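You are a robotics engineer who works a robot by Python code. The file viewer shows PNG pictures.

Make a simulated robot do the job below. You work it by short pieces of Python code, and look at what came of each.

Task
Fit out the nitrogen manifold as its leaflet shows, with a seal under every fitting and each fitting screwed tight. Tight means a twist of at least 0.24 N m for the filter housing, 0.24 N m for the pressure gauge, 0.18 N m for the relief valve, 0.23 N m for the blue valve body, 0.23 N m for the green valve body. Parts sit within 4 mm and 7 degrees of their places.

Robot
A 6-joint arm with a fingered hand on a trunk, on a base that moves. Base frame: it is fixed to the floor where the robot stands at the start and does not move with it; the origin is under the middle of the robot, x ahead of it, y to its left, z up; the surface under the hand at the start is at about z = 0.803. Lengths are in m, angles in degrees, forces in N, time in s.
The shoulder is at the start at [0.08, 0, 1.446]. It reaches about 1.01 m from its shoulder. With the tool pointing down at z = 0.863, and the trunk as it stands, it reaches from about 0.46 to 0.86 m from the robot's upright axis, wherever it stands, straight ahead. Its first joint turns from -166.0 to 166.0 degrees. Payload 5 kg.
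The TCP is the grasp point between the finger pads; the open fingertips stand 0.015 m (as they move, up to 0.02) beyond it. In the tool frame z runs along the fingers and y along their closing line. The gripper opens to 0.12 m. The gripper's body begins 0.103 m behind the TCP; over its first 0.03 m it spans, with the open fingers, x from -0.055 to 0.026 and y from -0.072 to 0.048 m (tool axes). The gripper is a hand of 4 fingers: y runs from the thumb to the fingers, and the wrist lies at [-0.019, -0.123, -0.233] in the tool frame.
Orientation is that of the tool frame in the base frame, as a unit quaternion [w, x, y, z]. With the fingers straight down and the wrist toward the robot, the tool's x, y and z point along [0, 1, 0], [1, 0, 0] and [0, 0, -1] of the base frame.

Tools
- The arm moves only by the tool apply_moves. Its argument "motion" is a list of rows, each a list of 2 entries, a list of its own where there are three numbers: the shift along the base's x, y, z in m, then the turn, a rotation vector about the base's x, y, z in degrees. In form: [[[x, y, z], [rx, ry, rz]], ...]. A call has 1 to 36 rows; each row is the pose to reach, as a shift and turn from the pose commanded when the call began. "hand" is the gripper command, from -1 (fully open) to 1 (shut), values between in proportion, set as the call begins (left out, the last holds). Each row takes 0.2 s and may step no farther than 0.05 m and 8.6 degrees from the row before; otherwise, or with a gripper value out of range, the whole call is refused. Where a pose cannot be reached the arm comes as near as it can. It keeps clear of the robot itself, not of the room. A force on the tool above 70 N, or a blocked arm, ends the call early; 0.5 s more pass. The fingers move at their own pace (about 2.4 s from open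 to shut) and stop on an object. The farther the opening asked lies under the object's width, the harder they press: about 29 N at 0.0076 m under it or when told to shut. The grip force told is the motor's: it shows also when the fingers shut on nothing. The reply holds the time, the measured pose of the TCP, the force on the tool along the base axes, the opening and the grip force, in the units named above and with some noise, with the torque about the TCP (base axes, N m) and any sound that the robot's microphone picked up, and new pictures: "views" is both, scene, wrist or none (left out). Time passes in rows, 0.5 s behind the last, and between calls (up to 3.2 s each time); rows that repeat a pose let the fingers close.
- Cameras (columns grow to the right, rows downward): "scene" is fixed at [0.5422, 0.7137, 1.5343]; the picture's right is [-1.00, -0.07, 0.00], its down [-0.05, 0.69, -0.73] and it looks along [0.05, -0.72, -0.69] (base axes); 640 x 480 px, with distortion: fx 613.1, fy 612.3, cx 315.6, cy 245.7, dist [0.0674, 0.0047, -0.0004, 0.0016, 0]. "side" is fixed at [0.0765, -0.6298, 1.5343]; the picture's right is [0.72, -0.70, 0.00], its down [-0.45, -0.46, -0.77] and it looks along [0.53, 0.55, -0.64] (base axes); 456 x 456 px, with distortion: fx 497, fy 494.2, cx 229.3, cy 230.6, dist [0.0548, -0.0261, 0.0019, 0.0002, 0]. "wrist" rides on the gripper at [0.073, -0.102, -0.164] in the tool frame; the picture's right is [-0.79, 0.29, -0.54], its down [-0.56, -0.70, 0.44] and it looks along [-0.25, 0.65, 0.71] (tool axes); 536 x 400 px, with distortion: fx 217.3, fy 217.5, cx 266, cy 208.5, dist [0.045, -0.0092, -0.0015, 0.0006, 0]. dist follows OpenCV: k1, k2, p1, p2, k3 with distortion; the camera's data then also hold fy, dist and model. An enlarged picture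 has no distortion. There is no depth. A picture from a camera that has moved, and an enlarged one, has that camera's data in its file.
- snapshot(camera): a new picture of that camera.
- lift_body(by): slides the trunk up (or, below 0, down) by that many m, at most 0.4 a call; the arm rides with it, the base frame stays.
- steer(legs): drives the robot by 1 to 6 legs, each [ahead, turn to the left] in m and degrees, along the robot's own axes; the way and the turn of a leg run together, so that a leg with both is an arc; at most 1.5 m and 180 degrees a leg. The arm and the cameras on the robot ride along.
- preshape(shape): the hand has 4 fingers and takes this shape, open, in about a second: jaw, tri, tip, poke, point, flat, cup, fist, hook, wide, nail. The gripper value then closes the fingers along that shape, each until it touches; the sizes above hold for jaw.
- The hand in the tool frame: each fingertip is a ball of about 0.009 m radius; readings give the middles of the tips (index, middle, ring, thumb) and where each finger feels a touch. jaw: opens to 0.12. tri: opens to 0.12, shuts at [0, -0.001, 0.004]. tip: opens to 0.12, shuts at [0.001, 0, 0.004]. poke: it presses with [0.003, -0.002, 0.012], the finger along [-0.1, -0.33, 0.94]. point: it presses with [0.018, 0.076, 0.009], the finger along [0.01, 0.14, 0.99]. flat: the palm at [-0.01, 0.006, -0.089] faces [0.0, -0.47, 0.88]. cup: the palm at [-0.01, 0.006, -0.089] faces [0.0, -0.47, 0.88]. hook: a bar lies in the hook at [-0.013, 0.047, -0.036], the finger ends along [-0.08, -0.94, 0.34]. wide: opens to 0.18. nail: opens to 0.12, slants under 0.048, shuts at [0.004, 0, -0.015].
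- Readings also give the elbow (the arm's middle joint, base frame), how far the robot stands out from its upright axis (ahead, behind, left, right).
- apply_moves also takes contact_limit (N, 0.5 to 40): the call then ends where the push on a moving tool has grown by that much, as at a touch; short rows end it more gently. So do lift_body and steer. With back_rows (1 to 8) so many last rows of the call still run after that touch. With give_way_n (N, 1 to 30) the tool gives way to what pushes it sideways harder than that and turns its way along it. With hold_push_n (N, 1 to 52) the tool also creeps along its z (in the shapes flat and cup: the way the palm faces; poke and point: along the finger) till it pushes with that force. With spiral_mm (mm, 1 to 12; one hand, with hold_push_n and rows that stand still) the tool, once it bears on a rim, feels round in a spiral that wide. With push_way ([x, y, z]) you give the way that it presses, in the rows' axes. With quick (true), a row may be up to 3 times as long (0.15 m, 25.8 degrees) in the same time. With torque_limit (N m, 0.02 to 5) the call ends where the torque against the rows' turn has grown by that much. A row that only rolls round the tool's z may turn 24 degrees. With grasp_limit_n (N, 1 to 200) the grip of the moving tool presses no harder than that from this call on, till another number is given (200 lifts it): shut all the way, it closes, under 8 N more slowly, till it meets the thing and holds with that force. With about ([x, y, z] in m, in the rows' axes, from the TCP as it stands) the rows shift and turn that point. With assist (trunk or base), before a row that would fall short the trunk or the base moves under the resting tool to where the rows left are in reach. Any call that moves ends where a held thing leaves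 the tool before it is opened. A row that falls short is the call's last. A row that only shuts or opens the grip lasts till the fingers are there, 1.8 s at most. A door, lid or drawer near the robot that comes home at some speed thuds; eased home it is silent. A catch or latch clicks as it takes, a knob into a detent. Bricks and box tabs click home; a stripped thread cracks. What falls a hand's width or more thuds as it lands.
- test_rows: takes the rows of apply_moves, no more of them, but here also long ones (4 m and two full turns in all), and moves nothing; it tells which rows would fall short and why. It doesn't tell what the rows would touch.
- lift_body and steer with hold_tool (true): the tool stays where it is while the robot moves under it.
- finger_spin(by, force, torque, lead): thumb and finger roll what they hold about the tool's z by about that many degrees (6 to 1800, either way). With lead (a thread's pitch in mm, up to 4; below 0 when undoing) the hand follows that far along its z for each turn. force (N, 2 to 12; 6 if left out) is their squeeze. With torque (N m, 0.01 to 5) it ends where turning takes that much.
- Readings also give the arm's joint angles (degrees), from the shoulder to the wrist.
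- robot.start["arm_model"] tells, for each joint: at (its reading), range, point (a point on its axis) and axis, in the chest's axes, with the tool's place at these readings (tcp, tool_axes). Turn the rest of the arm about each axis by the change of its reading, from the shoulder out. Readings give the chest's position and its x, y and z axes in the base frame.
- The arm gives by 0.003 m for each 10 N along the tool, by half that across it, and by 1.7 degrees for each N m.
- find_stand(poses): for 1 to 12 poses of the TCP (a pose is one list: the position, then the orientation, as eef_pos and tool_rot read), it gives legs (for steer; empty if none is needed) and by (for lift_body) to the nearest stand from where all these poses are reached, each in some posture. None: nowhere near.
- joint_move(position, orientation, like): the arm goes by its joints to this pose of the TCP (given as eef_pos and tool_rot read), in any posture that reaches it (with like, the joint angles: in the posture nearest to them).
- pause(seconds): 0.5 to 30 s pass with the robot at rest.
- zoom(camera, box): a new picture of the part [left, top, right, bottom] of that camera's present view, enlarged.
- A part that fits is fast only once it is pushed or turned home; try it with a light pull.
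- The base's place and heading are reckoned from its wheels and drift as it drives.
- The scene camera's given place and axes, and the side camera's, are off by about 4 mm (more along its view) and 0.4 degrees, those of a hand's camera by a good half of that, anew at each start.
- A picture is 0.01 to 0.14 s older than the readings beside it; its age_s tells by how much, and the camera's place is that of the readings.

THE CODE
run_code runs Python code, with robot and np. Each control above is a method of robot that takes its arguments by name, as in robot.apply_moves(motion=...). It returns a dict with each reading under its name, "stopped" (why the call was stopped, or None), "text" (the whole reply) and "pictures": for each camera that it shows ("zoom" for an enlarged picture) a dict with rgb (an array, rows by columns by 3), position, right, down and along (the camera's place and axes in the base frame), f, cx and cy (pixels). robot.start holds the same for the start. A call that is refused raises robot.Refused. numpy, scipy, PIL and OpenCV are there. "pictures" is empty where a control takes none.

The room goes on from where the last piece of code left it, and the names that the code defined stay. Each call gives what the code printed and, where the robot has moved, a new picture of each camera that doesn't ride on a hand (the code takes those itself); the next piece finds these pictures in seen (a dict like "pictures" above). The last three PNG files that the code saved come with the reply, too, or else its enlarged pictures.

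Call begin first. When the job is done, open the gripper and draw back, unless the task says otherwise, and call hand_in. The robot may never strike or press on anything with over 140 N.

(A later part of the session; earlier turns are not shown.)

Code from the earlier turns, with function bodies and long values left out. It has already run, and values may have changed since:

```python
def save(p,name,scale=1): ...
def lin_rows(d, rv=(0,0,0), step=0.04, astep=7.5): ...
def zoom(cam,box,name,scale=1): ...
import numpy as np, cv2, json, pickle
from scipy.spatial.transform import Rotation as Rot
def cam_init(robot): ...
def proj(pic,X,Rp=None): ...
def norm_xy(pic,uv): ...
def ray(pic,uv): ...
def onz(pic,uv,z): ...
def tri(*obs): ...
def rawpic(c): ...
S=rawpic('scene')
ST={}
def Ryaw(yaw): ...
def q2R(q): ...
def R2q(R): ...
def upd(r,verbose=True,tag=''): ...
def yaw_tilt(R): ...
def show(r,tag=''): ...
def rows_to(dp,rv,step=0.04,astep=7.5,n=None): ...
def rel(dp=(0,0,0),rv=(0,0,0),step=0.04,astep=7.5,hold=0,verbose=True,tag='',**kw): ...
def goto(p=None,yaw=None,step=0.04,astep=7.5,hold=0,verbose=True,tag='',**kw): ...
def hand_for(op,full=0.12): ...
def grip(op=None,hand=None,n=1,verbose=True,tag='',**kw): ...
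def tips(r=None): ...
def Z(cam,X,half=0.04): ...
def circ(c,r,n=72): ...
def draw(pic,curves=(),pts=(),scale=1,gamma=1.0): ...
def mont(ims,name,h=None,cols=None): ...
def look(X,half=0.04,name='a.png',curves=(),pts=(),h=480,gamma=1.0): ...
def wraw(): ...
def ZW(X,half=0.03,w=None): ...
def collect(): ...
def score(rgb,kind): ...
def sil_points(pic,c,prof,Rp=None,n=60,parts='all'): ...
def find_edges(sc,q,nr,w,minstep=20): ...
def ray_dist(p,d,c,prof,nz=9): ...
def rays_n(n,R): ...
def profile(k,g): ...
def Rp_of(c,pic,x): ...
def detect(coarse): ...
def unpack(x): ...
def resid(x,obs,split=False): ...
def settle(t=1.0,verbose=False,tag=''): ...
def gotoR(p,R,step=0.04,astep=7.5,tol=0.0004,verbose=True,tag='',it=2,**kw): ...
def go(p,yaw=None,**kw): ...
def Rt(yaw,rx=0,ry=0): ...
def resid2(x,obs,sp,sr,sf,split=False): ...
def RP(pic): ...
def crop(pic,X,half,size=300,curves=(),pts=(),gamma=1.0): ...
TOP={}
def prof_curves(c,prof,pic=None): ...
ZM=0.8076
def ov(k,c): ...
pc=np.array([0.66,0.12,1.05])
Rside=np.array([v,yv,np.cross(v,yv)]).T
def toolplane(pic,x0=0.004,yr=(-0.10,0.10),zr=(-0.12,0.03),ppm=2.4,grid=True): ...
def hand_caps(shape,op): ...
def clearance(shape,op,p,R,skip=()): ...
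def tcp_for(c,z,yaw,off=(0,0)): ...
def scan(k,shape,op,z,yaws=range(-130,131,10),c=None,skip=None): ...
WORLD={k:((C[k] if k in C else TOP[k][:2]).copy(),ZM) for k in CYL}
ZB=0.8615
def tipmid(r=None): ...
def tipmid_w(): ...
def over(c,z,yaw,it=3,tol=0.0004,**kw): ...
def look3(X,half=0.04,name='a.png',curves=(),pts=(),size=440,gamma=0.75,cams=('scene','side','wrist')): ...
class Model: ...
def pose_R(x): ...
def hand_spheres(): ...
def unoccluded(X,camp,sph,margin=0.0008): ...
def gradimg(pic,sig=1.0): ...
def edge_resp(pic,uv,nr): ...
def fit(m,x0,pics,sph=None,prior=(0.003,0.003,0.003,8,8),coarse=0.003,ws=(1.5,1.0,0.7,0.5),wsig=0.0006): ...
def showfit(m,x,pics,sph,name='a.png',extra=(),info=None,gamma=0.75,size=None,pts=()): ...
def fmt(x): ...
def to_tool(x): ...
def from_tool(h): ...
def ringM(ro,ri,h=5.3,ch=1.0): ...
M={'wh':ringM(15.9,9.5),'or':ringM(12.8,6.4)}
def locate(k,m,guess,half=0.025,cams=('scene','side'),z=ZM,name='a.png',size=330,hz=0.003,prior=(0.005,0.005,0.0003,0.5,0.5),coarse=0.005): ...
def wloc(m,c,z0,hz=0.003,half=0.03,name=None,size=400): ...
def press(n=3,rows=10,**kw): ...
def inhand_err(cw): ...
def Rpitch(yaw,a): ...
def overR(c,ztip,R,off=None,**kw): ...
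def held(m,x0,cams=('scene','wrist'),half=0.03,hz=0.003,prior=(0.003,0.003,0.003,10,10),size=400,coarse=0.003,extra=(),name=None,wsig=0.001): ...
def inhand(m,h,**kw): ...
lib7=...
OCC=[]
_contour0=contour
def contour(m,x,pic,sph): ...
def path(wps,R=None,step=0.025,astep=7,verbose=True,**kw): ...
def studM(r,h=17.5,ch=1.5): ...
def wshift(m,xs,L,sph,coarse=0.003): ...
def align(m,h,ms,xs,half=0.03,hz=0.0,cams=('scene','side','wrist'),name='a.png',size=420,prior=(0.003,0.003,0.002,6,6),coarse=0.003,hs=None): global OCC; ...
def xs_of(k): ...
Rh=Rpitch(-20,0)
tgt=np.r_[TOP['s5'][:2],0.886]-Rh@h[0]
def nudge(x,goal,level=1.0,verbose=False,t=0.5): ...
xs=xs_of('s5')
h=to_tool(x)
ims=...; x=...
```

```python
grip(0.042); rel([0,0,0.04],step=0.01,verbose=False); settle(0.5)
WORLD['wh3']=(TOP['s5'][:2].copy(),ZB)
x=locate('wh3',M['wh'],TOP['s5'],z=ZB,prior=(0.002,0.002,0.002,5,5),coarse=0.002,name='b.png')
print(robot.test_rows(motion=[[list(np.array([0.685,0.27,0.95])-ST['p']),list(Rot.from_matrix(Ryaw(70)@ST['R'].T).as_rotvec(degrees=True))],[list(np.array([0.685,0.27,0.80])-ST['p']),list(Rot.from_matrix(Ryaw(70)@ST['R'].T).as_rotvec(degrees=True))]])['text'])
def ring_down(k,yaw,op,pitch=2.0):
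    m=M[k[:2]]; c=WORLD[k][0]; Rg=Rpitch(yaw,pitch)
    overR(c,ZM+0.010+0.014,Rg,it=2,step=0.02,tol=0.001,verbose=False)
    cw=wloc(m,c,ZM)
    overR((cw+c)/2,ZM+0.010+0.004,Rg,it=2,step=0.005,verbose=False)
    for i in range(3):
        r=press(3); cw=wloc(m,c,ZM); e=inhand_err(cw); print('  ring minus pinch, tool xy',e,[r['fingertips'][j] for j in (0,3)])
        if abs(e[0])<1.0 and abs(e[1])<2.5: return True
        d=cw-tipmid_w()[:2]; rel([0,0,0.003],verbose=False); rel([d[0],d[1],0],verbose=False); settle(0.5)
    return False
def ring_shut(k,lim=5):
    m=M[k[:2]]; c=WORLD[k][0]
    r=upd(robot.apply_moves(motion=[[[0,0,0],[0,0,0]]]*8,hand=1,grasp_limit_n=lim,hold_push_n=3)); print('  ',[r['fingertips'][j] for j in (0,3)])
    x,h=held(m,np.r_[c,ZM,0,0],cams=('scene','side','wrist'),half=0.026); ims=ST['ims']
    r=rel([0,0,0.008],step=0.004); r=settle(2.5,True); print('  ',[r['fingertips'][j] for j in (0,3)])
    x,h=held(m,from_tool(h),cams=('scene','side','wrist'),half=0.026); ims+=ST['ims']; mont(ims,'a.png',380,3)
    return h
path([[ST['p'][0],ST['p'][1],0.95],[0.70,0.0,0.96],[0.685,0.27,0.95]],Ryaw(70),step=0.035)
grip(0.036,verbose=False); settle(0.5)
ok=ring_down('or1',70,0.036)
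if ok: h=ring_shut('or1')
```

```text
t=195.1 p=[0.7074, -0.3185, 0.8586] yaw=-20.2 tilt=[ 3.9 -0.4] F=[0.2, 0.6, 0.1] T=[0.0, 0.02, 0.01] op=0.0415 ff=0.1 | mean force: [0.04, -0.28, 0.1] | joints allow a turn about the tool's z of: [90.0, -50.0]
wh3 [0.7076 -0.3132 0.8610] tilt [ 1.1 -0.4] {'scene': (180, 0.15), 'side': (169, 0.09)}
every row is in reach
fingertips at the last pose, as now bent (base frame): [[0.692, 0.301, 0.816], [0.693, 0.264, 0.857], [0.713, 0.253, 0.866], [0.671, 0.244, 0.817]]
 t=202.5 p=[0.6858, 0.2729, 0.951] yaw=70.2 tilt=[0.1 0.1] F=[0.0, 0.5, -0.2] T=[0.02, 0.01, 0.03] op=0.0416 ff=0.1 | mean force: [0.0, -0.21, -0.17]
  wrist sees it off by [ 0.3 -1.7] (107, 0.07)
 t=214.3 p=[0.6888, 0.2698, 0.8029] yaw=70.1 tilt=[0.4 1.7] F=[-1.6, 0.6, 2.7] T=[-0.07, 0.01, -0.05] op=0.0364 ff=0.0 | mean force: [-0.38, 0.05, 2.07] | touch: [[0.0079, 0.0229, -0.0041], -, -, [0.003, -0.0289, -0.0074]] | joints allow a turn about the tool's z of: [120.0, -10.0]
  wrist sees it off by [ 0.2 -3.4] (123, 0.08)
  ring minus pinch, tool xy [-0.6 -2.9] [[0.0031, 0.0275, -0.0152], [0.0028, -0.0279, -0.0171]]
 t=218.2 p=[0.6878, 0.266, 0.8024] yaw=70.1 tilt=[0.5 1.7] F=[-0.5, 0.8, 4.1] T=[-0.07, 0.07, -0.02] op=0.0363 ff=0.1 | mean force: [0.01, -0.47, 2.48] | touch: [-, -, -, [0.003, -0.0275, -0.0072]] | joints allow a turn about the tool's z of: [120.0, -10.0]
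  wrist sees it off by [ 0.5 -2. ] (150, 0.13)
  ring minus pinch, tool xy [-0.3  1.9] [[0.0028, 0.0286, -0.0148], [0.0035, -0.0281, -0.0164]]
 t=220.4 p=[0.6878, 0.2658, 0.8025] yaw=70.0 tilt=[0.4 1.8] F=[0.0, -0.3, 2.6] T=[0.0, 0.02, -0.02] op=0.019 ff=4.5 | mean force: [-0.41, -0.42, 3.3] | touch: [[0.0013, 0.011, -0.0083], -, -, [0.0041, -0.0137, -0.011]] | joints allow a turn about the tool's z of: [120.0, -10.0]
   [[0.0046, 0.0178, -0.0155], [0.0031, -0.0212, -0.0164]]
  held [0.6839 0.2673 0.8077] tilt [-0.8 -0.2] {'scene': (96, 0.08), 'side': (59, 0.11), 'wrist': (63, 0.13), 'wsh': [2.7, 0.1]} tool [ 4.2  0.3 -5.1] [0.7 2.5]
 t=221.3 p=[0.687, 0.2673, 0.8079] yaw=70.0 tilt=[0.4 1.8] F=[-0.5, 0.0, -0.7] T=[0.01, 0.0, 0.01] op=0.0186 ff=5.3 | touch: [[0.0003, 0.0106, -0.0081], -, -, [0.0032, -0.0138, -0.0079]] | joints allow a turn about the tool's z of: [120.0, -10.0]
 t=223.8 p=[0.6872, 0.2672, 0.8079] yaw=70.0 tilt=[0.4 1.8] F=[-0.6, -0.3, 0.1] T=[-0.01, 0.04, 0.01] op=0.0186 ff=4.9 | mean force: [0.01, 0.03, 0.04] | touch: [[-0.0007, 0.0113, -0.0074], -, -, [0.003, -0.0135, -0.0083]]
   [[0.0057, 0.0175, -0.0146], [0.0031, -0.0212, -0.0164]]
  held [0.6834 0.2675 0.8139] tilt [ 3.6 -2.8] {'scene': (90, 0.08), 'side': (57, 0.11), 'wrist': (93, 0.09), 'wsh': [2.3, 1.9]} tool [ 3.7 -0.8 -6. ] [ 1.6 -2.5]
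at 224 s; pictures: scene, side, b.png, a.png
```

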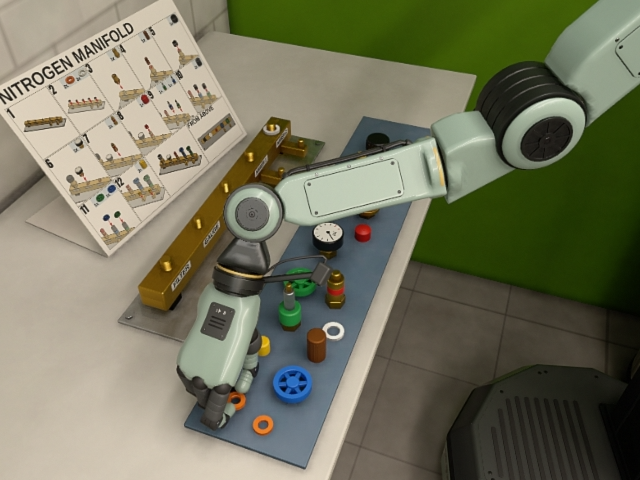

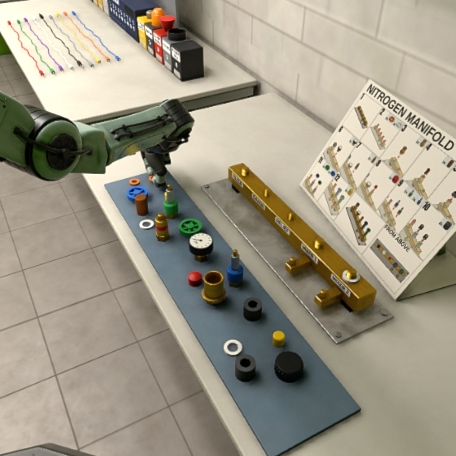

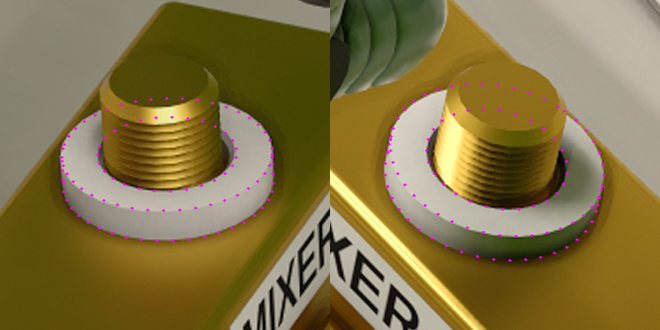

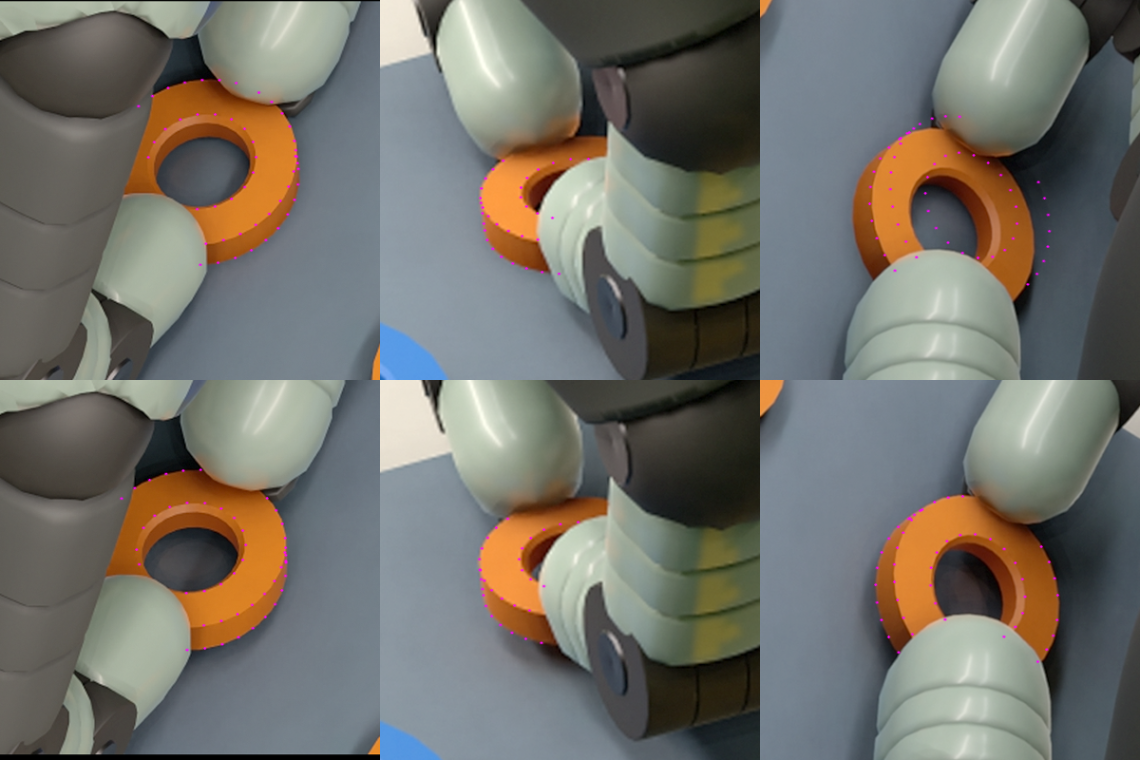

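```python
def shake(m,h,n=2,d=(0.0,0.012),**kw):
    ims=[]
    for i in range(n):
        rows=[[[d[0]/2,d[1]/2,0.004],[0,0,0]],[[d[0],d[1],0.014],[0,0,0]],[[d[0]/2,d[1]/2,0.004],[0,0,0]],[[0,0,0],[0,0,0]]]*2
        r=upd(robot.apply_moves(motion=rows,**kw)); kw={}
        if r['stopped']: raise RuntimeError(r['stopped'])
        settle(0.5); x,h=held(m,from_tool(h),cams=('scene','side','wrist'),half=0.026,wsig=0.002); ims+=ST['ims']; print('  ',[r['fingertips'][j] for j in (0,3)])
    mont(ims,'a.png',330,3); return h
h=shake(M['or'],h,grasp_limit_n=3.5)
```

```text
t=225.8 p=[0.6875, 0.2668, 0.8102] yaw=70.0 tilt=[0.4 1.8] F=[-0.5, 0.0, 0.5] T=[0.03, 0.01, 0.02] op=0.0182 ff=3.4 | touch: [[0.0002, 0.0115, -0.0075], -, -, [0.0, -0.0142, -0.0072]] | joints allow a turn about the tool's z of: [120.0, -10.0]
  held [0.6828 0.2662 0.8137] tilt [ 3.1 -4.1] {'scene': (93, 0.08), 'side': (60, 0.08), 'wrist': (93, 0.08), 'wsh': [1.7, 2.0]} tool [ 4.3 -2.4 -3.7] [ 3.  -2.5]
   [[0.0043, 0.0169, -0.0159], [0.0031, -0.0212, -0.0164]]
 t=228.1 p=[0.6865, 0.2672, 0.8077] yaw=70.0 tilt=[0.3 1.8] F=[0.5, -0.8, -0.3] T=[0.01, -0.03, 0.01] op=0.0182 ff=3.8 | touch: [[-0.0005, 0.0114, -0.0079], -, -, [-0.0003, -0.0137, -0.0073]] | joints allow a turn about the tool's z of: [120.0, -10.0]
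  held [0.6824 0.2676 0.8131] tilt [ 3.1 -4.6] {'scene': (89, 0.08), 'side': (59, 0.08), 'wrist': (91, 0.11), 'wsh': [-0.2, 0.7]} tool [ 4.  -0.9 -5.1] [ 3.4 -2.7]
   [[0.0043, 0.0169, -0.0159], [0.0031, -0.0212, -0.0164]]
at 229 s; pictures: scene, side, a.png
```

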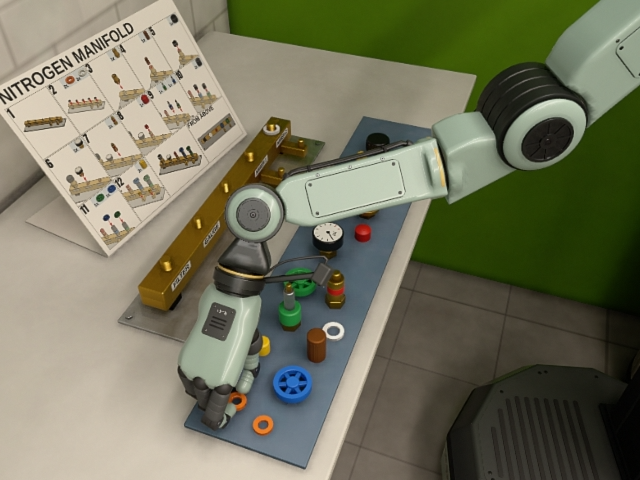

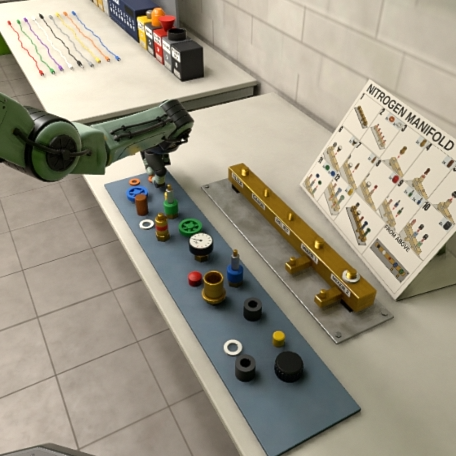

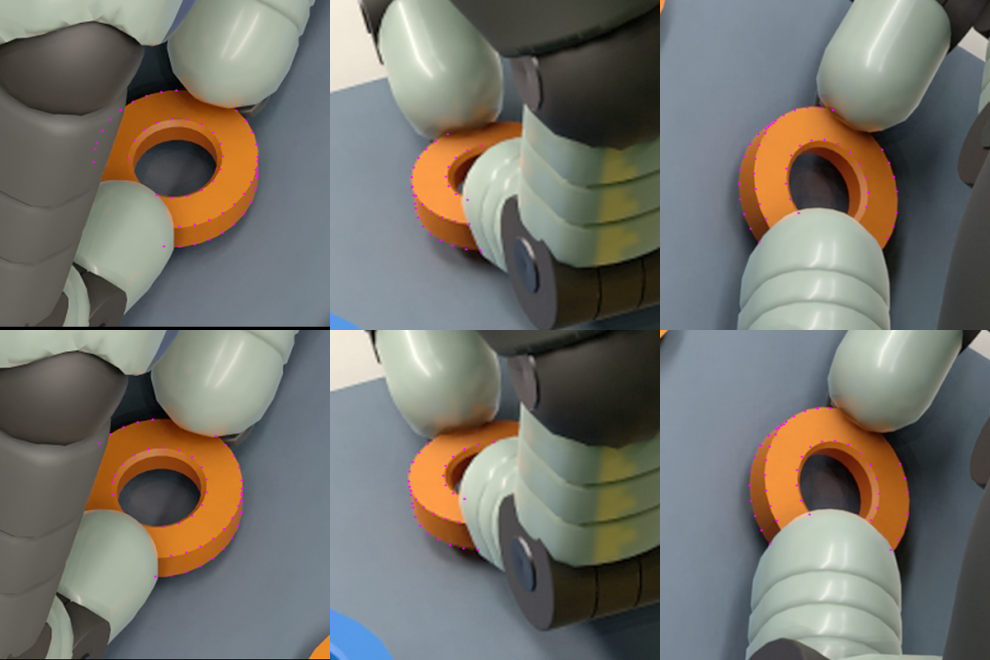

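```python
def level_R(h,yaw):
    """hand orientation near this yaw that holds the part upright"""
    R0=Ryaw(yaw); a=R0@h[1]; ax=np.cross(a,[0,0,1.]); s=np.linalg.norm(ax)
    return R0 if s<1e-6 else Rot.from_rotvec(ax/s*np.arcsin(s)).as_matrix()@R0
def ring_place(k,sk,h,wps,yaw=0):
    m=M[k[:2]]; ms=M['sb' if k[0]=='w' else 'ss']; xs=xs_of(sk)
    if wps is not None:
        Rh=level_R(h,yaw); tgt=np.r_[xs[:2],0.8855]-Rh@h[0]
        path(wps+[tgt+[0,0,0.010],tgt],Rh)
    x=align(m,h,ms,xs,half=0.027,coarse=0.004); ims=ST['ims']
    for i in range(4):
        if np.linalg.norm(x[:2]-xs[:2])<0.0007 and np.degrees(np.linalg.norm(x[3:5]))<3 and x[2]<0.884: break
        if np.degrees(np.linalg.norm(x[3:5]))>10 or np.linalg.norm(x[:2]-xs[:2])>0.007: print('odd fit'); return to_tool(x),False
        h=to_tool(x); nudge(x,np.r_[xs[:2],0.8815],0.9 if np.degrees(np.linalg.norm(x[3:5]))>2 else 0)
        x=align(m,h,ms,xs,half=0.027,coarse=0.0025); ims=ST['ims']
    h=to_tool(x)
    if np.linalg.norm(x[:2]-xs[:2])>0.0012: return h,False
    r=rel([*(xs[:2]-x[:2])*0.5,ZB-x[2]+0.0005],step=0.003,contact_limit=2.0)
    x=align(m,h,ms,xs,half=0.027,name=None); ims=ims+ST['ims']; mont(ims,'a.png',380,3)
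    return to_tool(x),x[2]<ZB+0.002
h,ok=ring_place('or1','s2',h,[ST['p']+[0.003,0,0.03],[0.73,0.23,0.875],[0.765,0.12,0.90]],0); print(ok)
```

```text
t=233.5 p=[0.7928, -0.0278, 0.881] yaw=0.2 tilt=[-2.4  3.2] F=[0.3, 0.6, -0.5] T=[0.05, 0.0, 0.0] op=0.0174 ff=3.0 | mean force: [0.06, 0.1, 0.17] | touch: [[-0.0001, 0.0106, -0.0073], -, -, [0.0037, -0.0143, -0.0069]]
  part [0.7903 -0.0244 0.8858] tilt [1.  0.2] off [-0.1 -0.6] {'scene': (110, 0.08), 'side': (81, 0.09), 'wrist': (93, 0.08), 'wsh': [-0.0, 0.0], 'tie': {'wrist': (32, 0.04), 'wsh': [0.0, -1.1]}}
  part [0.7901 -0.0237 0.8816] tilt [1.3 0.3] off [-0.3  0.1] {'scene': (109, 0.06), 'side': (83, 0.08), 'wrist': (90, 0.08), 'wsh': [-0.0, 0.0], 'tie': {'wrist': (29, 0.03), 'wsh': [0.6, -0.2]}}
 t=236.4 p=[0.7936, -0.027, 0.8576] yaw=0.2 tilt=[-2.5  3.6] F=[-0.6, -0.8, -0.8] T=[0.0, -0.02, 0.02] op=0.0174 ff=3.7 | touch: [[0.0003, 0.01, -0.0065], -, -, [-0.0009, -0.0141, -0.0074]] | joints allow a turn about the tool's z of: [70.0, -40.0]
  part [0.7903 -0.0230 0.8611] tilt [ 0.9 -0.4] off [-0.1  0.8] {'scene': (95, 0.11), 'side': (66, 0.07), 'wrist': (72, 0.09), 'wsh': [-0.1, 0.0], 'tie': {'wrist': (76, 0.07), 'wsh': [-0.7, 1.1]}}
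True
at 236 s; pictures: scene, side, a.png
```

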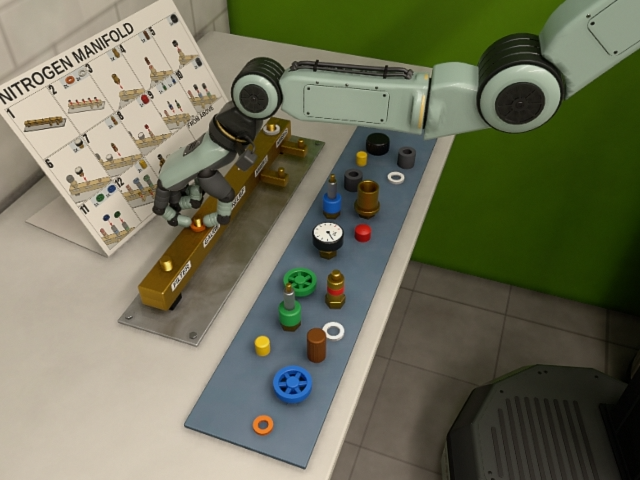

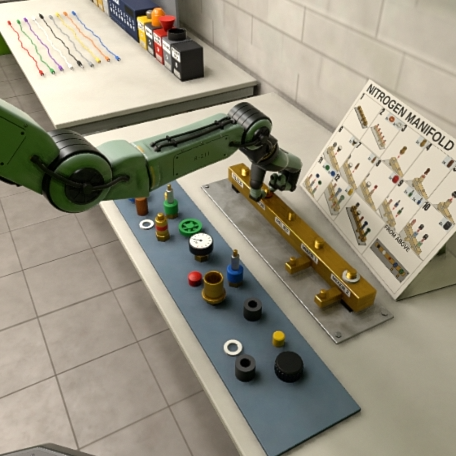

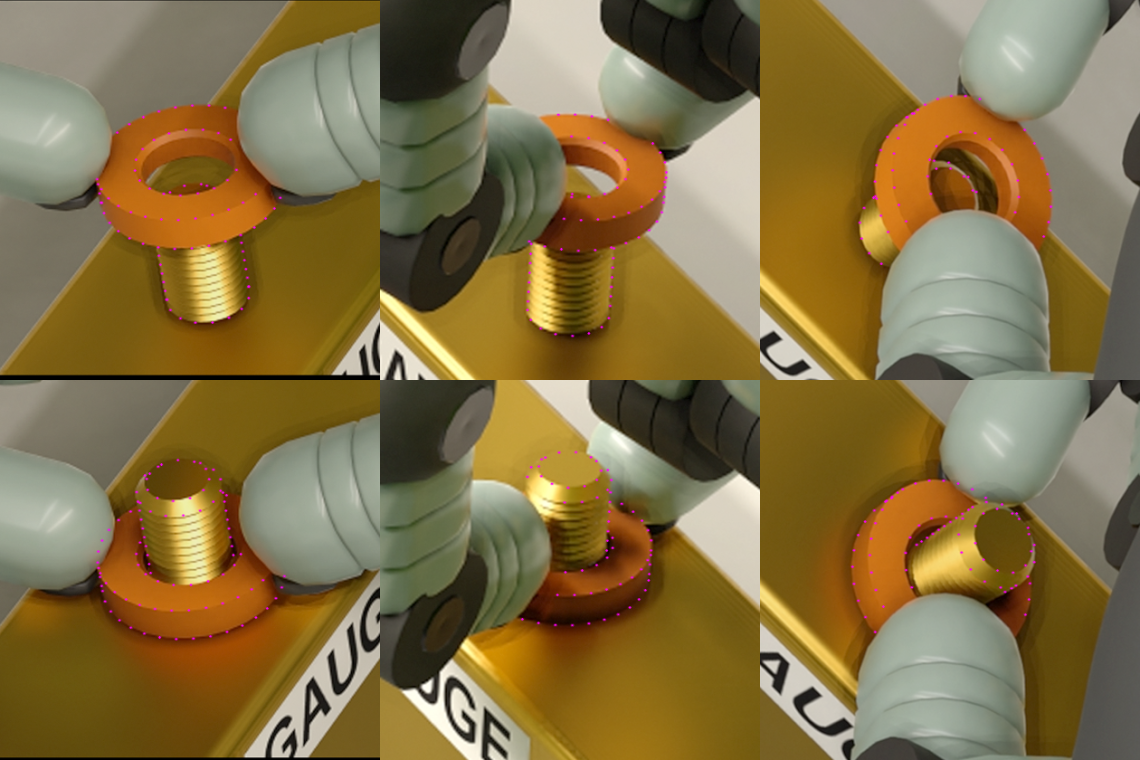

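```python
grip(0.036); rel([0,0,0.04],step=0.01,verbose=False); settle(0.5)
WORLD['or1']=(TOP['s2'][:2].copy(),ZB)
scan('or2','nail',0.036,ZM-0.0055)
path([[ST['p'][0],ST['p'][1],0.93],[0.72,0.2,0.94],[0.643,0.297,0.90]],Ryaw(-10),step=0.035)
ok=ring_down('or2',-10,0.036)
if ok:
    h=ring_shut('or2',4); h=shake(M['or'],h,1,grasp_limit_n=3.5)
```

```text
t=237.9 p=[0.7936, -0.027, 0.8574] yaw=0.2 tilt=[-2.5  3.6] F=[-0.1, -0.3, 0.3] T=[-0.01, -0.02, -0.03] op=0.0363 ff=0.2 | mean force: [0.27, -0.16, 0.35] | joints allow a turn about the tool's z of: [70.0, -40.0]
or2 nail -130:-13 -120:-14 -110:-13 -100:-10 -90:-2 -80:1 -70:4 -60:5 -50:5 -40:5 -30:8 -20:10 -10:11 0:13 10:15 20:6 30:-3 40:-12 50:-13 60:-14 70:-13 80:-12 90:-5 100:4 110:13 120:21 130:27
 t=243.7 p=[0.6424, 0.2959, 0.8997] yaw=-10.0 tilt=[-0.2 -0.3] F=[-0.5, 0.0, 0.3] T=[0.0, 0.02, -0.01] op=0.0356 ff=0.1 | mean force: [-0.25, -0.12, 0.1]
  wrist sees it off by [ 0.4 -0.8] (115, 0.07)
 t=252.9 p=[0.6434, 0.2924, 0.8012] yaw=-10.2 tilt=[ 2.  -0.4] F=[-0.1, -1.1, 2.1] T=[0.03, 0.05, 0.03] op=0.0357 ff=0.1 | mean force: [-0.25, -0.29, 1.84] | touch: [[0.0081, 0.0219, -0.0057], -, -, [0.0031, -0.0276, -0.0074]] | joints allow a turn about the tool's z of: [50.0, -110.0]
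  wrist sees it off by [-0.4 -0.9] (140, 0.1)
  ring minus pinch, tool xy [0.5 0.2] [[0.0032, 0.0267, -0.0152], [0.002, -0.0286, -0.0168]]
 t=254.7 p=[0.6434, 0.2927, 0.8011] yaw=-10.2 tilt=[ 2.  -0.4] F=[-1.0, -0.3, 4.1] T=[0.0, -0.02, 0.04] op=0.0198 ff=4.1 | mean force: [-0.35, 0.01, 3.0] | touch: [[0.0019, 0.0119, -0.0077], -, -, [0.0041, -0.0131, -0.0113]] | joints allow a turn about the tool's z of: [50.0, -110.0]
   [[0.0037, 0.018, -0.0148], [0.0032, -0.0209, -0.0174]]
  held [0.6415 0.2968 0.8075] tilt [-0.4 -0.7] {'scene': (109, 0.08), 'side': (70, 0.1), 'wrist': (93, 0.09), 'wsh': [0.7, 0.5]} tool [ 3.7 -2.3 -6.5] [0.2 1.3]
 t=255.5 p=[0.6425, 0.293, 0.8088] yaw=-10.2 tilt=[ 2.  -0.4] F=[0.3, 0.3, 0.1] T=[-0.03, 0.03, -0.01] op=0.0175 ff=3.9 | touch: [[0.0003, 0.01, -0.0072], -, -, [0.0057, -0.0143, -0.007]] | joints allow a turn about the tool's z of: [50.0, -110.0]
 t=258.0 p=[0.6428, 0.2932, 0.8087] yaw=-10.2 tilt=[ 2.  -0.4] F=[0.7, -0.3, 0.6] T=[0.01, 0.0, 0.01] op=0.017 ff=3.9 | mean force: [0.05, 0.03, -0.03] | touch: [[0.0013, 0.0101, -0.0075], -, -, [0.0075, -0.015, -0.0073]]
   [[0.0043, 0.016, -0.0147], [0.0036, -0.0213, -0.0159]]
  held [0.6411 0.2983 0.8118] tilt [-0.7 -5.9] {'scene': (114, 0.08), 'side': (84, 0.09), 'wrist': (95, 0.07), 'wsh': [0.2, -1.0]} tool [ 4.7 -2.5 -3.2] [-0.4 -3.9]
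 t=260.1 p=[0.6458, 0.2922, 0.8072] yaw=-10.2 tilt=[ 2.  -0.4] F=[0.5, 1.0, -0.6] T=[-0.02, 0.0, -0.01] op=0.0171 ff=3.5 | touch: [[0.0016, 0.0099, -0.0079], -, -, [0.003, -0.0142, -0.0072]] | joints allow a turn about the tool's z of: [50.0, -110.0]
  held [0.6425 0.2986 0.8113] tilt [-0.7 -5.1] {'scene': (112, 0.08), 'side': (74, 0.08), 'wrist': (99, 0.06), 'wsh': [-0.5, -0.7]} tool [ 5.7 -4.2 -4.2] [-0.2 -3.2]
   [[0.0042, 0.0177, -0.0144], [0.0036, -0.0213, -0.0159]]
at 261 s; pictures: scene, side, a.png
```

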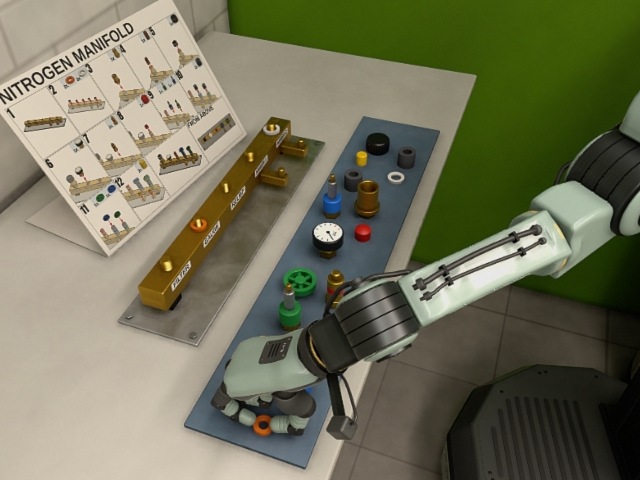

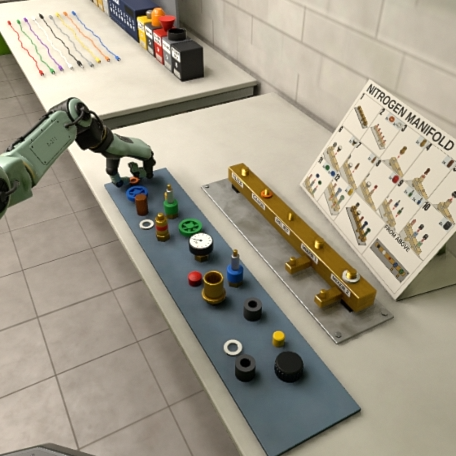

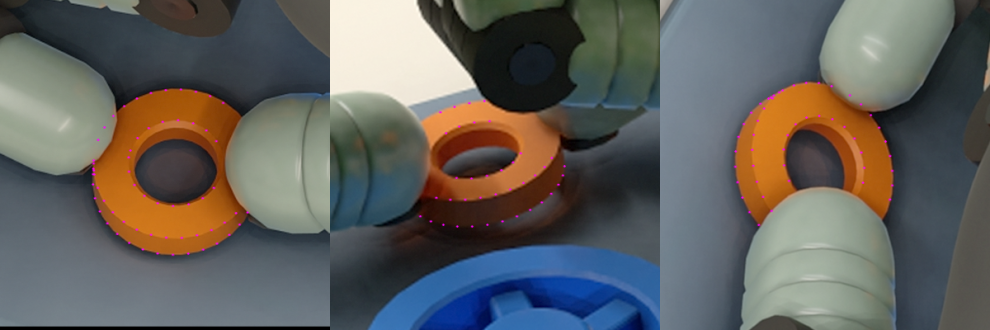

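```python
h0=h; op0=ST['r']['opening']
h=shake(M['or'],h,2)
if np.degrees(np.linalg.norm(h[1]-h0[1]))<2.5 and abs(ST['r']['opening']-op0)<0.001:
    h,ok=ring_place('or2','s3',h,[ST['p']+[0.003,0,0.03],[0.72,0.24,0.875],[0.765,0.12,0.905],[0.765,0.0,0.905]],-10); print(ok)
```

```text
t=262.4 p=[0.6426, 0.2937, 0.8084] yaw=-10.2 tilt=[ 2.  -0.4] F=[0.0, 0.4, -0.5] T=[-0.02, 0.0, -0.01] op=0.017 ff=3.6 | touch: [[0.0022, 0.0106, -0.0092], -, -, [0.0028, -0.0142, -0.0074]] | joints allow a turn about the tool's z of: [50.0, -110.0]
  held [0.6412 0.2986 0.8117] tilt [-1.  -5.4] {'scene': (116, 0.08), 'side': (86, 0.07), 'wrist': (99, 0.07), 'wsh': [-0.2, 0.4]} tool [ 4.6 -1.9 -3.7] [-0.1 -3.4]
   [[0.0042, 0.0177, -0.0144], [0.0036, -0.0213, -0.0159]]
 t=265.0 p=[0.644, 0.2943, 0.8087] yaw=-10.2 tilt=[ 2.  -0.4] F=[0.6, 0.5, 0.2] T=[0.03, 0.02, 0.02] op=0.017 ff=3.4 | touch: [[0.0009, 0.0098, -0.0073], -, -, [0.0032, -0.0137, -0.0067]] | joints allow a turn about the tool's z of: [50.0, -110.0]
  held [0.6415 0.2989 0.8117] tilt [-0.9 -4.7] {'scene': (114, 0.08), 'side': (86, 0.08), 'wrist': (99, 0.06), 'wsh': [-0.4, 0.4]} tool [ 4.3 -3.2 -3.2] [ 0.  -2.8]
   [[0.0042, 0.0177, -0.0144], [0.0036, -0.0213, -0.0159]]
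 t=272.0 p=[0.7656, -0.1268, 0.8828] yaw=-9.7 tilt=[-2.8  0.5] F=[-0.6, 0.0, 0.3] T=[0.0, -0.02, -0.02] op=0.0171 ff=3.0 | mean force: [0.01, 0.1, 0.1] | touch: [[0.0014, 0.0109, -0.006], -, -, [0.0026, -0.0142, -0.0067]]
  part [0.7634 -0.1219 0.8849] tilt [-3.7  3.9] off [ 0.5 -1.7] {'scene': (121, 0.09), 'side': (92, 0.08), 'wrist': (96, 0.09), 'wsh': [-0.1, 0.0], 'tie': {'wrist': (48, 0.07), 'wsh': [-1.4, 0.3]}}
  part [0.7618 -0.1202 0.8810] tilt [-0.2  0.5] off [-1.1 -0.1] {'scene': (122, 0.1), 'side': (93, 0.11), 'wrist': (95, 0.11), 'wsh': [-0.1, 0.0], 'tie': {'wrist': (34, 0.05), 'wsh': [-0.2, -0.4]}}
  part [0.7629 -0.1201 0.8808] tilt [-0.1  0.9] off [0.  0.1] {'scene': (119, 0.11), 'side': (90, 0.08), 'wrist': (96, 0.08), 'wsh': [-0.1, 0.0], 'tie': {'wrist': (33, 0.03), 'wsh': [0.1, 0.3]}}
 t=275.9 p=[0.7662, -0.1245, 0.8606] yaw=-9.7 tilt=[0.7 3.8] F=[-0.6, -0.3, 0.0] T=[0.02, -0.03, -0.01] op=0.0171 ff=3.6 | touch: [[0.0007, 0.0102, -0.0068], -, -, [-0.0008, -0.014, -0.0075]] | joints allow a turn about the tool's z of: [80.0, -50.0]
  part [0.7637 -0.1198 0.8633] tilt [0.5 1.3] off [0.7 0.4] {'scene': (98, 0.11), 'side': (74, 0.11), 'wrist': (80, 0.11), 'wsh': [-0.1, 0.0], 'tie': {'wrist': (72, 0.08), 'wsh': [0.9, 0.6]}}
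True
at 276 s; pictures: scene, side, a.png
```

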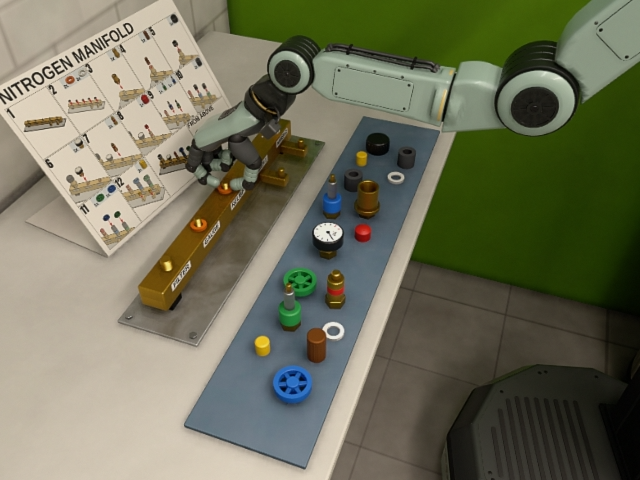

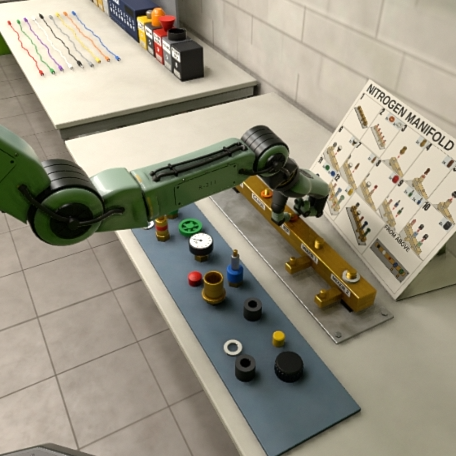

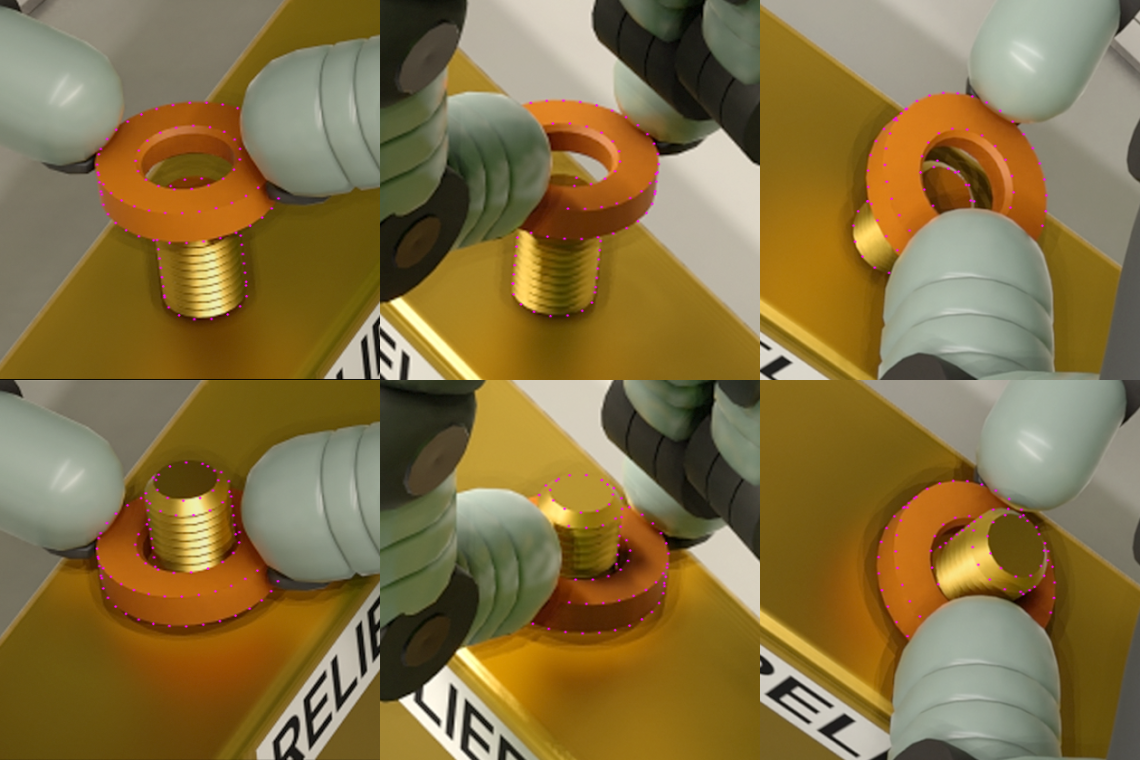

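```python
rel([0,0,-0.001],verbose=False); grip(0.036); rel([0,0,0.04],step=0.01,verbose=False); settle(0.5)
WORLD['or2']=(TOP['s3'][:2].copy(),ZB)
path([[0.74,-0.1,0.98],[0.70,0.05,1.10]],Ryaw(0),step=0.035)
matc=[onz(S,uv,ZM)[:2] for uv in [(184,427),(305,467),(439,130),(364,117)]]; print('mat',np.round(matc,3))
print('table edge',onz(S,(327,479),0.803).round(3),onz(S,(475,76),0.803).round(3))
import itertools
matp=np.array(matc,np.float32)
for k in ['wh1','wh2']:
    c=WORLD[k][0]; res=[]
    for dx,dy in itertools.product(np.arange(-0.03,0.031,0.005),repeat=2):
        cc=c+[dx,dy]
        if cv2.pointPolygonTest(matp,(float(cc[0]),float(cc[1])),True)<0.022: continue
        b=max((clearance('nail',0.042,tcp_for(cc,ZM-0.0055,y,(0.003,0)),Ryaw(y),(k,))[0],y) for y in range(-70,91,5))
        if b[0]>0.005: res.append((round(np.hypot(dx,dy)*1000),round(dx*1000),round(dy*1000),round(b[0]*1000),b[1]))
    print(k,c,cv2.pointPolygonTest(matp,(float(c[0]),float(c[1])),True),sorted(res)[:14])
def reach(p,R):
    return robot.test_rows(motion=[[[float(a) for a in np.array(p)-ST['p']],[float(a) for a in Rot.from_matrix(R@ST['R'].T).as_rotvec(degrees=True)]]])['text'].split('fingertips')[0]
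print(reach([0.46,-0.247,0.80],Ryaw(118)))
```

```text
t=277.6 p=[0.7646, -0.1239, 0.8594] yaw=-9.7 tilt=[0.7 3.8] F=[-0.3, 0.1, 0.4] T=[0.0, -0.01, 0.03] op=0.0347 ff=0.1 | mean force: [0.03, -0.16, 0.14] | joints allow a turn about the tool's z of: [80.0, -50.0]
 t=282.5 p=[0.7018, 0.0512, 1.0991] yaw=-0.3 tilt=[0.2 0.2] F=[-0.4, 0.3, -0.1] T=[0.0, 0.03, 0.01] op=0.0348 ff=0.1 | mean force: [-0.09, 0.31, -0.33]
mat [[ 0.745  0.305]
 [ 0.584  0.347]
 [ 0.367 -0.424]
 [ 0.526 -0.464]]
table edge [0.556 0.358 0.803] [ 0.265 -0.672  0.803]
wh1 [0.56059194 0.136197  ] 0.0346219775884471 [(11, -10, 5, 5, 15), (11, -5, 10, 5, -55), (14, -10, 10, 6, -50), (15, 0, 15, 10, -60), (16, -5, 15, 10, -55), (16, 5, 15, 8, -60), (20, 0, 20, 12, -60), (21, -5, 20, 14, -60), (21, 5, 20, 8, -60), (25, -5, 25, 14, -60), (25, 0, 25, 13, -65), (25, 5, 25, 8, -65), (30, 0, 30, 13, -70), (30, 5, 30, 8, -70)]
wh2 [ 0.46090267 -0.24698343] 0.04257389345429166 [(5, -5, 0, 6, 30), (7, -5, 5, 8, 35), (10, -10, 0, 8, 35), (10, 0, 10, 7, 35), (11, -10, -5, 5, 30), (11, -10, 5, 12, 35), (11, -5, 10, 11, 35), (14, -10, 10, 15, 35), (14, 10, -10, 7, 5), (14, 10, 10, 6, -15), (15, -15, 0, 8, 40), (15, 0, 15, 11, 35), (15, 15, 0, 7, -5), (16, -15, 5, 11, 40)]
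would fall short: row 1 (row 1: joint 5 at its end (1 is at the shoulder); short by 0.134 m and 32.0 degrees; the last pose is in reach with the trunk moved by 0.05 m; with assist the robot looks for a place from which the rows are in reach)
at 283 s; pictures: scene, side
```

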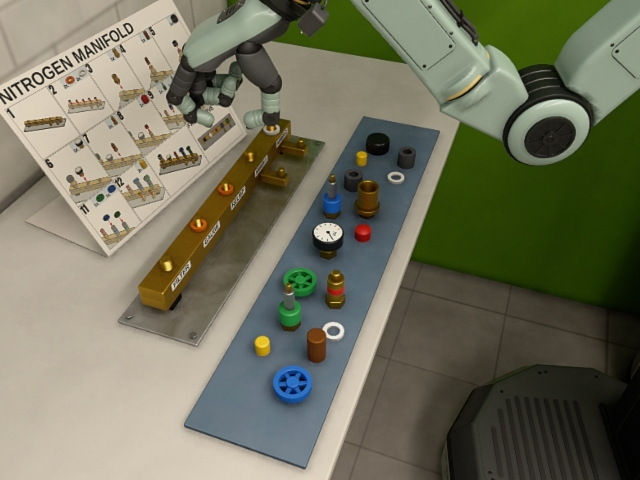

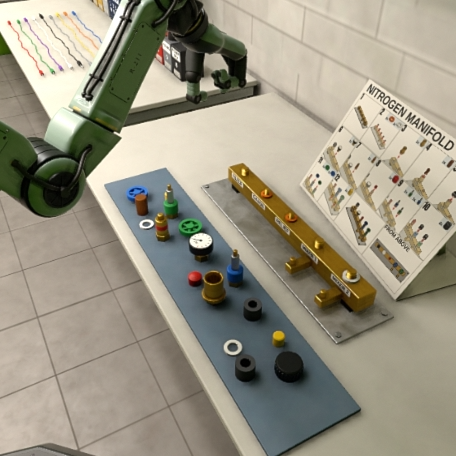

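```python
gotoR(pc,Rside,it=1)
r=upd(robot.preshape(shape='poke')); r=settle(0.7); print(r['fingertips'])
save(toolplane(Z('scene',ST['p']-ST['R'][:,2]*0.04,0.09),ppm=3.2),'a.png')
gotoR([0.62,0.12,1.0],Ryaw(0),it=1)
L=look3(ST['p']+[0,0,0.03],0.07,'b.png',pts=tips())
```

```text
t=285.2 p=[0.6609, 0.1209, 1.0499] yaw=9.0 tilt=[-0.1 36.1] F=[0.2, 0.7, -0.9] T=[0.02, 0.04, 0.04] op=0.0348 ff=0.1 | mean force: [0.08, -0.02, 0.04]
 t=286.8 p=[0.6608, 0.1207, 1.0501] yaw=9.0 tilt=[-0.1 36.1] F=[0.0, -0.7, 0.6] T=[0.02, 0.04, -0.02] op=0.0 ff=0.1 
[[0.0032, 0.0012, 0.0038], [-0.0122, -0.0036, -0.0552], [-0.0328, -0.009, -0.0653], [0.0077, -0.0043, -0.0491]]
 t=290.0 p=[0.6214, 0.1207, 1.0011] yaw=-0.2 tilt=[-0.2 -0.2] F=[0.6, -0.5, -0.8] T=[0.02, 0.0, 0.0] op=0.0 ff=0.0 | mean force: [-0.3, 0.11, 0.04]
at 290 s; pictures: scene, side, a.png, b.png
```

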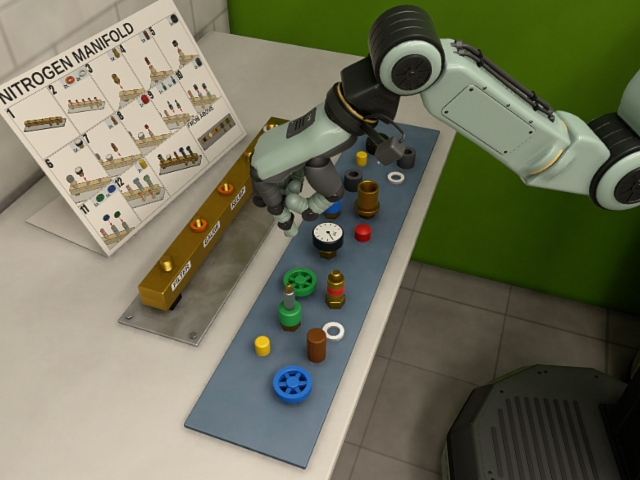

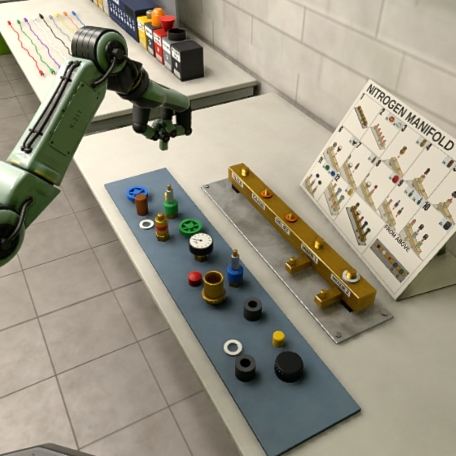

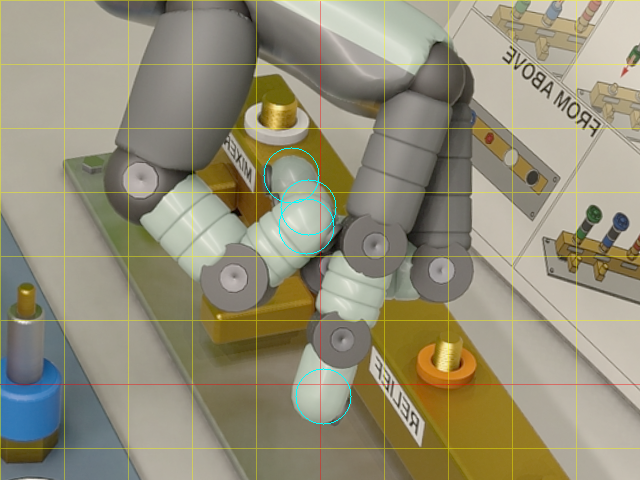

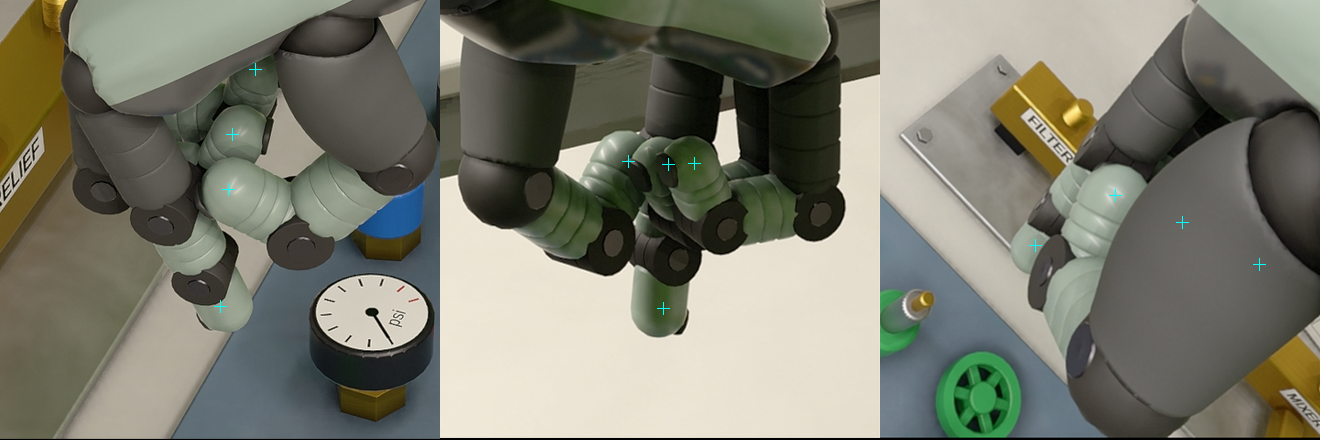

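```python
_hc=hand_caps
def hand_caps(shape,op):
    if shape!='poke': return _hc(shape,op)
    P,Rr=_hc('tip',0.03); P=P[54:]; Rr=Rr[54:]
    ch=[[((0.003,0.001,0.004),.009),((0.005,0.007,-0.014),.010),((0.008,0.017,-0.043),.011),((0.01,0.038,-0.093),.012)],[((0.008,-0.004,-0.049),.0095),((0.006,-0.026,-0.033),.012),((0,-0.055,-0.063),.014),((-0.005,-0.04,-0.12),.022)]]
    Q=[];S_=[]
    for c in ch:
        for (a,ra),(b,rb) in zip(c[:-1],c[1:]):
            for t in np.linspace(0,1,9): Q.append(np.array(a)*(1-t)+np.array(b)*t); S_.append(ra*(1-t)+rb*t)
    return np.vstack([Q,P]),np.r_[S_,Rr]
goal={'wh1':WORLD['wh1'][0]+[-0.006,0.020],'wh2':WORLD['wh2'][0]+[-0.006,0.016]}
for k in goal:
    print(k,[(y,round(1000*min(clearance('poke',0,tcp_for(cc,ZM+0.014,y,(0.003,0.002)),Ryaw(y),(k,))[0] for cc in [WORLD[k][0],goal[k]+(goal[k]-WORLD[k][0])*0.15]))) for y in range(-90,91,10)])
    scan(k,'nail',0.042,ZM-0.0055,c=goal[k],yaws=range(-90,91,5))
```

```text
wh1 [(-90, -3), (-80, -1), (-70, -4), (-60, -3), (-50, -4), (-40, -10), (-30, -11), (-20, -6), (-10, -3), (0, -1), (10, -2), (20, -2), (30, -5), (40, -10), (50, -10), (60, -10), (70, -10), (80, -10), (90, -10)]
wh1 nail -90:-9 -85:-9 -80:-7 -75:-3 -70:2 -65:8 -60:13 -55:11 -50:6 -45:0 -40:-4 -35:-9 -30:-11 -25:-11 -20:-11 -15:-8 -10:-4 -5:1 0:1 5:-2 10:-5 15:-8 20:-10 25:-14 30:-17 35:-20 40:-22 45:-19 50:-16 55:-18 60:-21 65:-22 70:-22 75:-19 80:-17 85:-14 90:-13
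wh2 [(-90, 8), (-80, 8), (-70, 8), (-60, 10), (-50, 12), (-40, 12), (-30, 13), (-20, 15), (-10, 17), (0, 18), (10, 19), (20, 20), (30, 16), (40, 12), (50, 10), (60, 8), (70, 7), (80, 7), (90, 8)]
wh2 nail -90:-10 -85:-6 -80:-3 -75:-2 -70:-1 -65:-2 -60:-5 -55:-6 -50:-7 -45:-7 -40:-6 -35:-4 -30:-1 -25:1 -20:3 -15:4 -10:5 -5:4 0:2 5:0 10:0 15:2 20:4 25:8 30:12 35:16 40:11 45:6 50:1 55:-3 60:-8 65:-12 70:-15 75:-18 80:-18 85:-16 90:-12
at 290 s; pictures: none, as the robot has not moved
```

```python
def Rlean(yaw,a,b=0): return Ryaw(yaw)@Rot.from_rotvec([-a,b,0],degrees=True).as_matrix()
tipv=np.array([0.0032,0.0012,0.0038]); res=[]
k='wh1'
for y,a,b in itertools.product(range(-70,51,10),[0,10,20,25],[-20,-10,0,10,20]):
    R=Rlean(y,a,b); cl=min(clearance('poke',0,np.r_[cc,ZM+0.0105]-R@tipv,R,(k,))[0] for cc in [WORLD[k][0],goal[k]+(goal[k]-WORLD[k][0])*0.15])
    res.append((round(cl*1000,1),y,a,b))
print(sorted(res)[::-1][:20])
for cl,y,a,b in sorted(res)[::-1][:5]:
    R=Rlean(y,a,b); print(y,a,b,reach(np.r_[WORLD[k][0],ZM+0.0105]-R@tipv,R))
```

```text
[(12.6, -70, 25, 20), (12.5, -70, 25, 10), (11.0, -70, 20, 20), (10.7, -60, 25, 10), (10.3, -70, 20, 10), (9.1, -60, 25, 20), (9.0, 0, 25, -10), (8.9, -40, 25, 0), (8.2, -10, 25, -10), (8.0, -50, 25, 0), (7.9, 0, 25, -20), (7.8, -50, 25, 10), (7.5, 10, 25, -10), (7.4, -50, 20, 0), (7.2, 10, 20, -10), (7.2, -60, 20, 0), (7.1, -60, 25, 0), (7.1, -70, 20, 0), (6.9, 10, 25, -20), (6.9, 0, 20, -10)]
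-70 25 20 every row is in reach

-70 25 10 every row is in reach

-70 20 20 every row is in reach

-60 25 10 every row is in reach

-70 20 10 every row is in reach
at 290 s; pictures: scene, side
```

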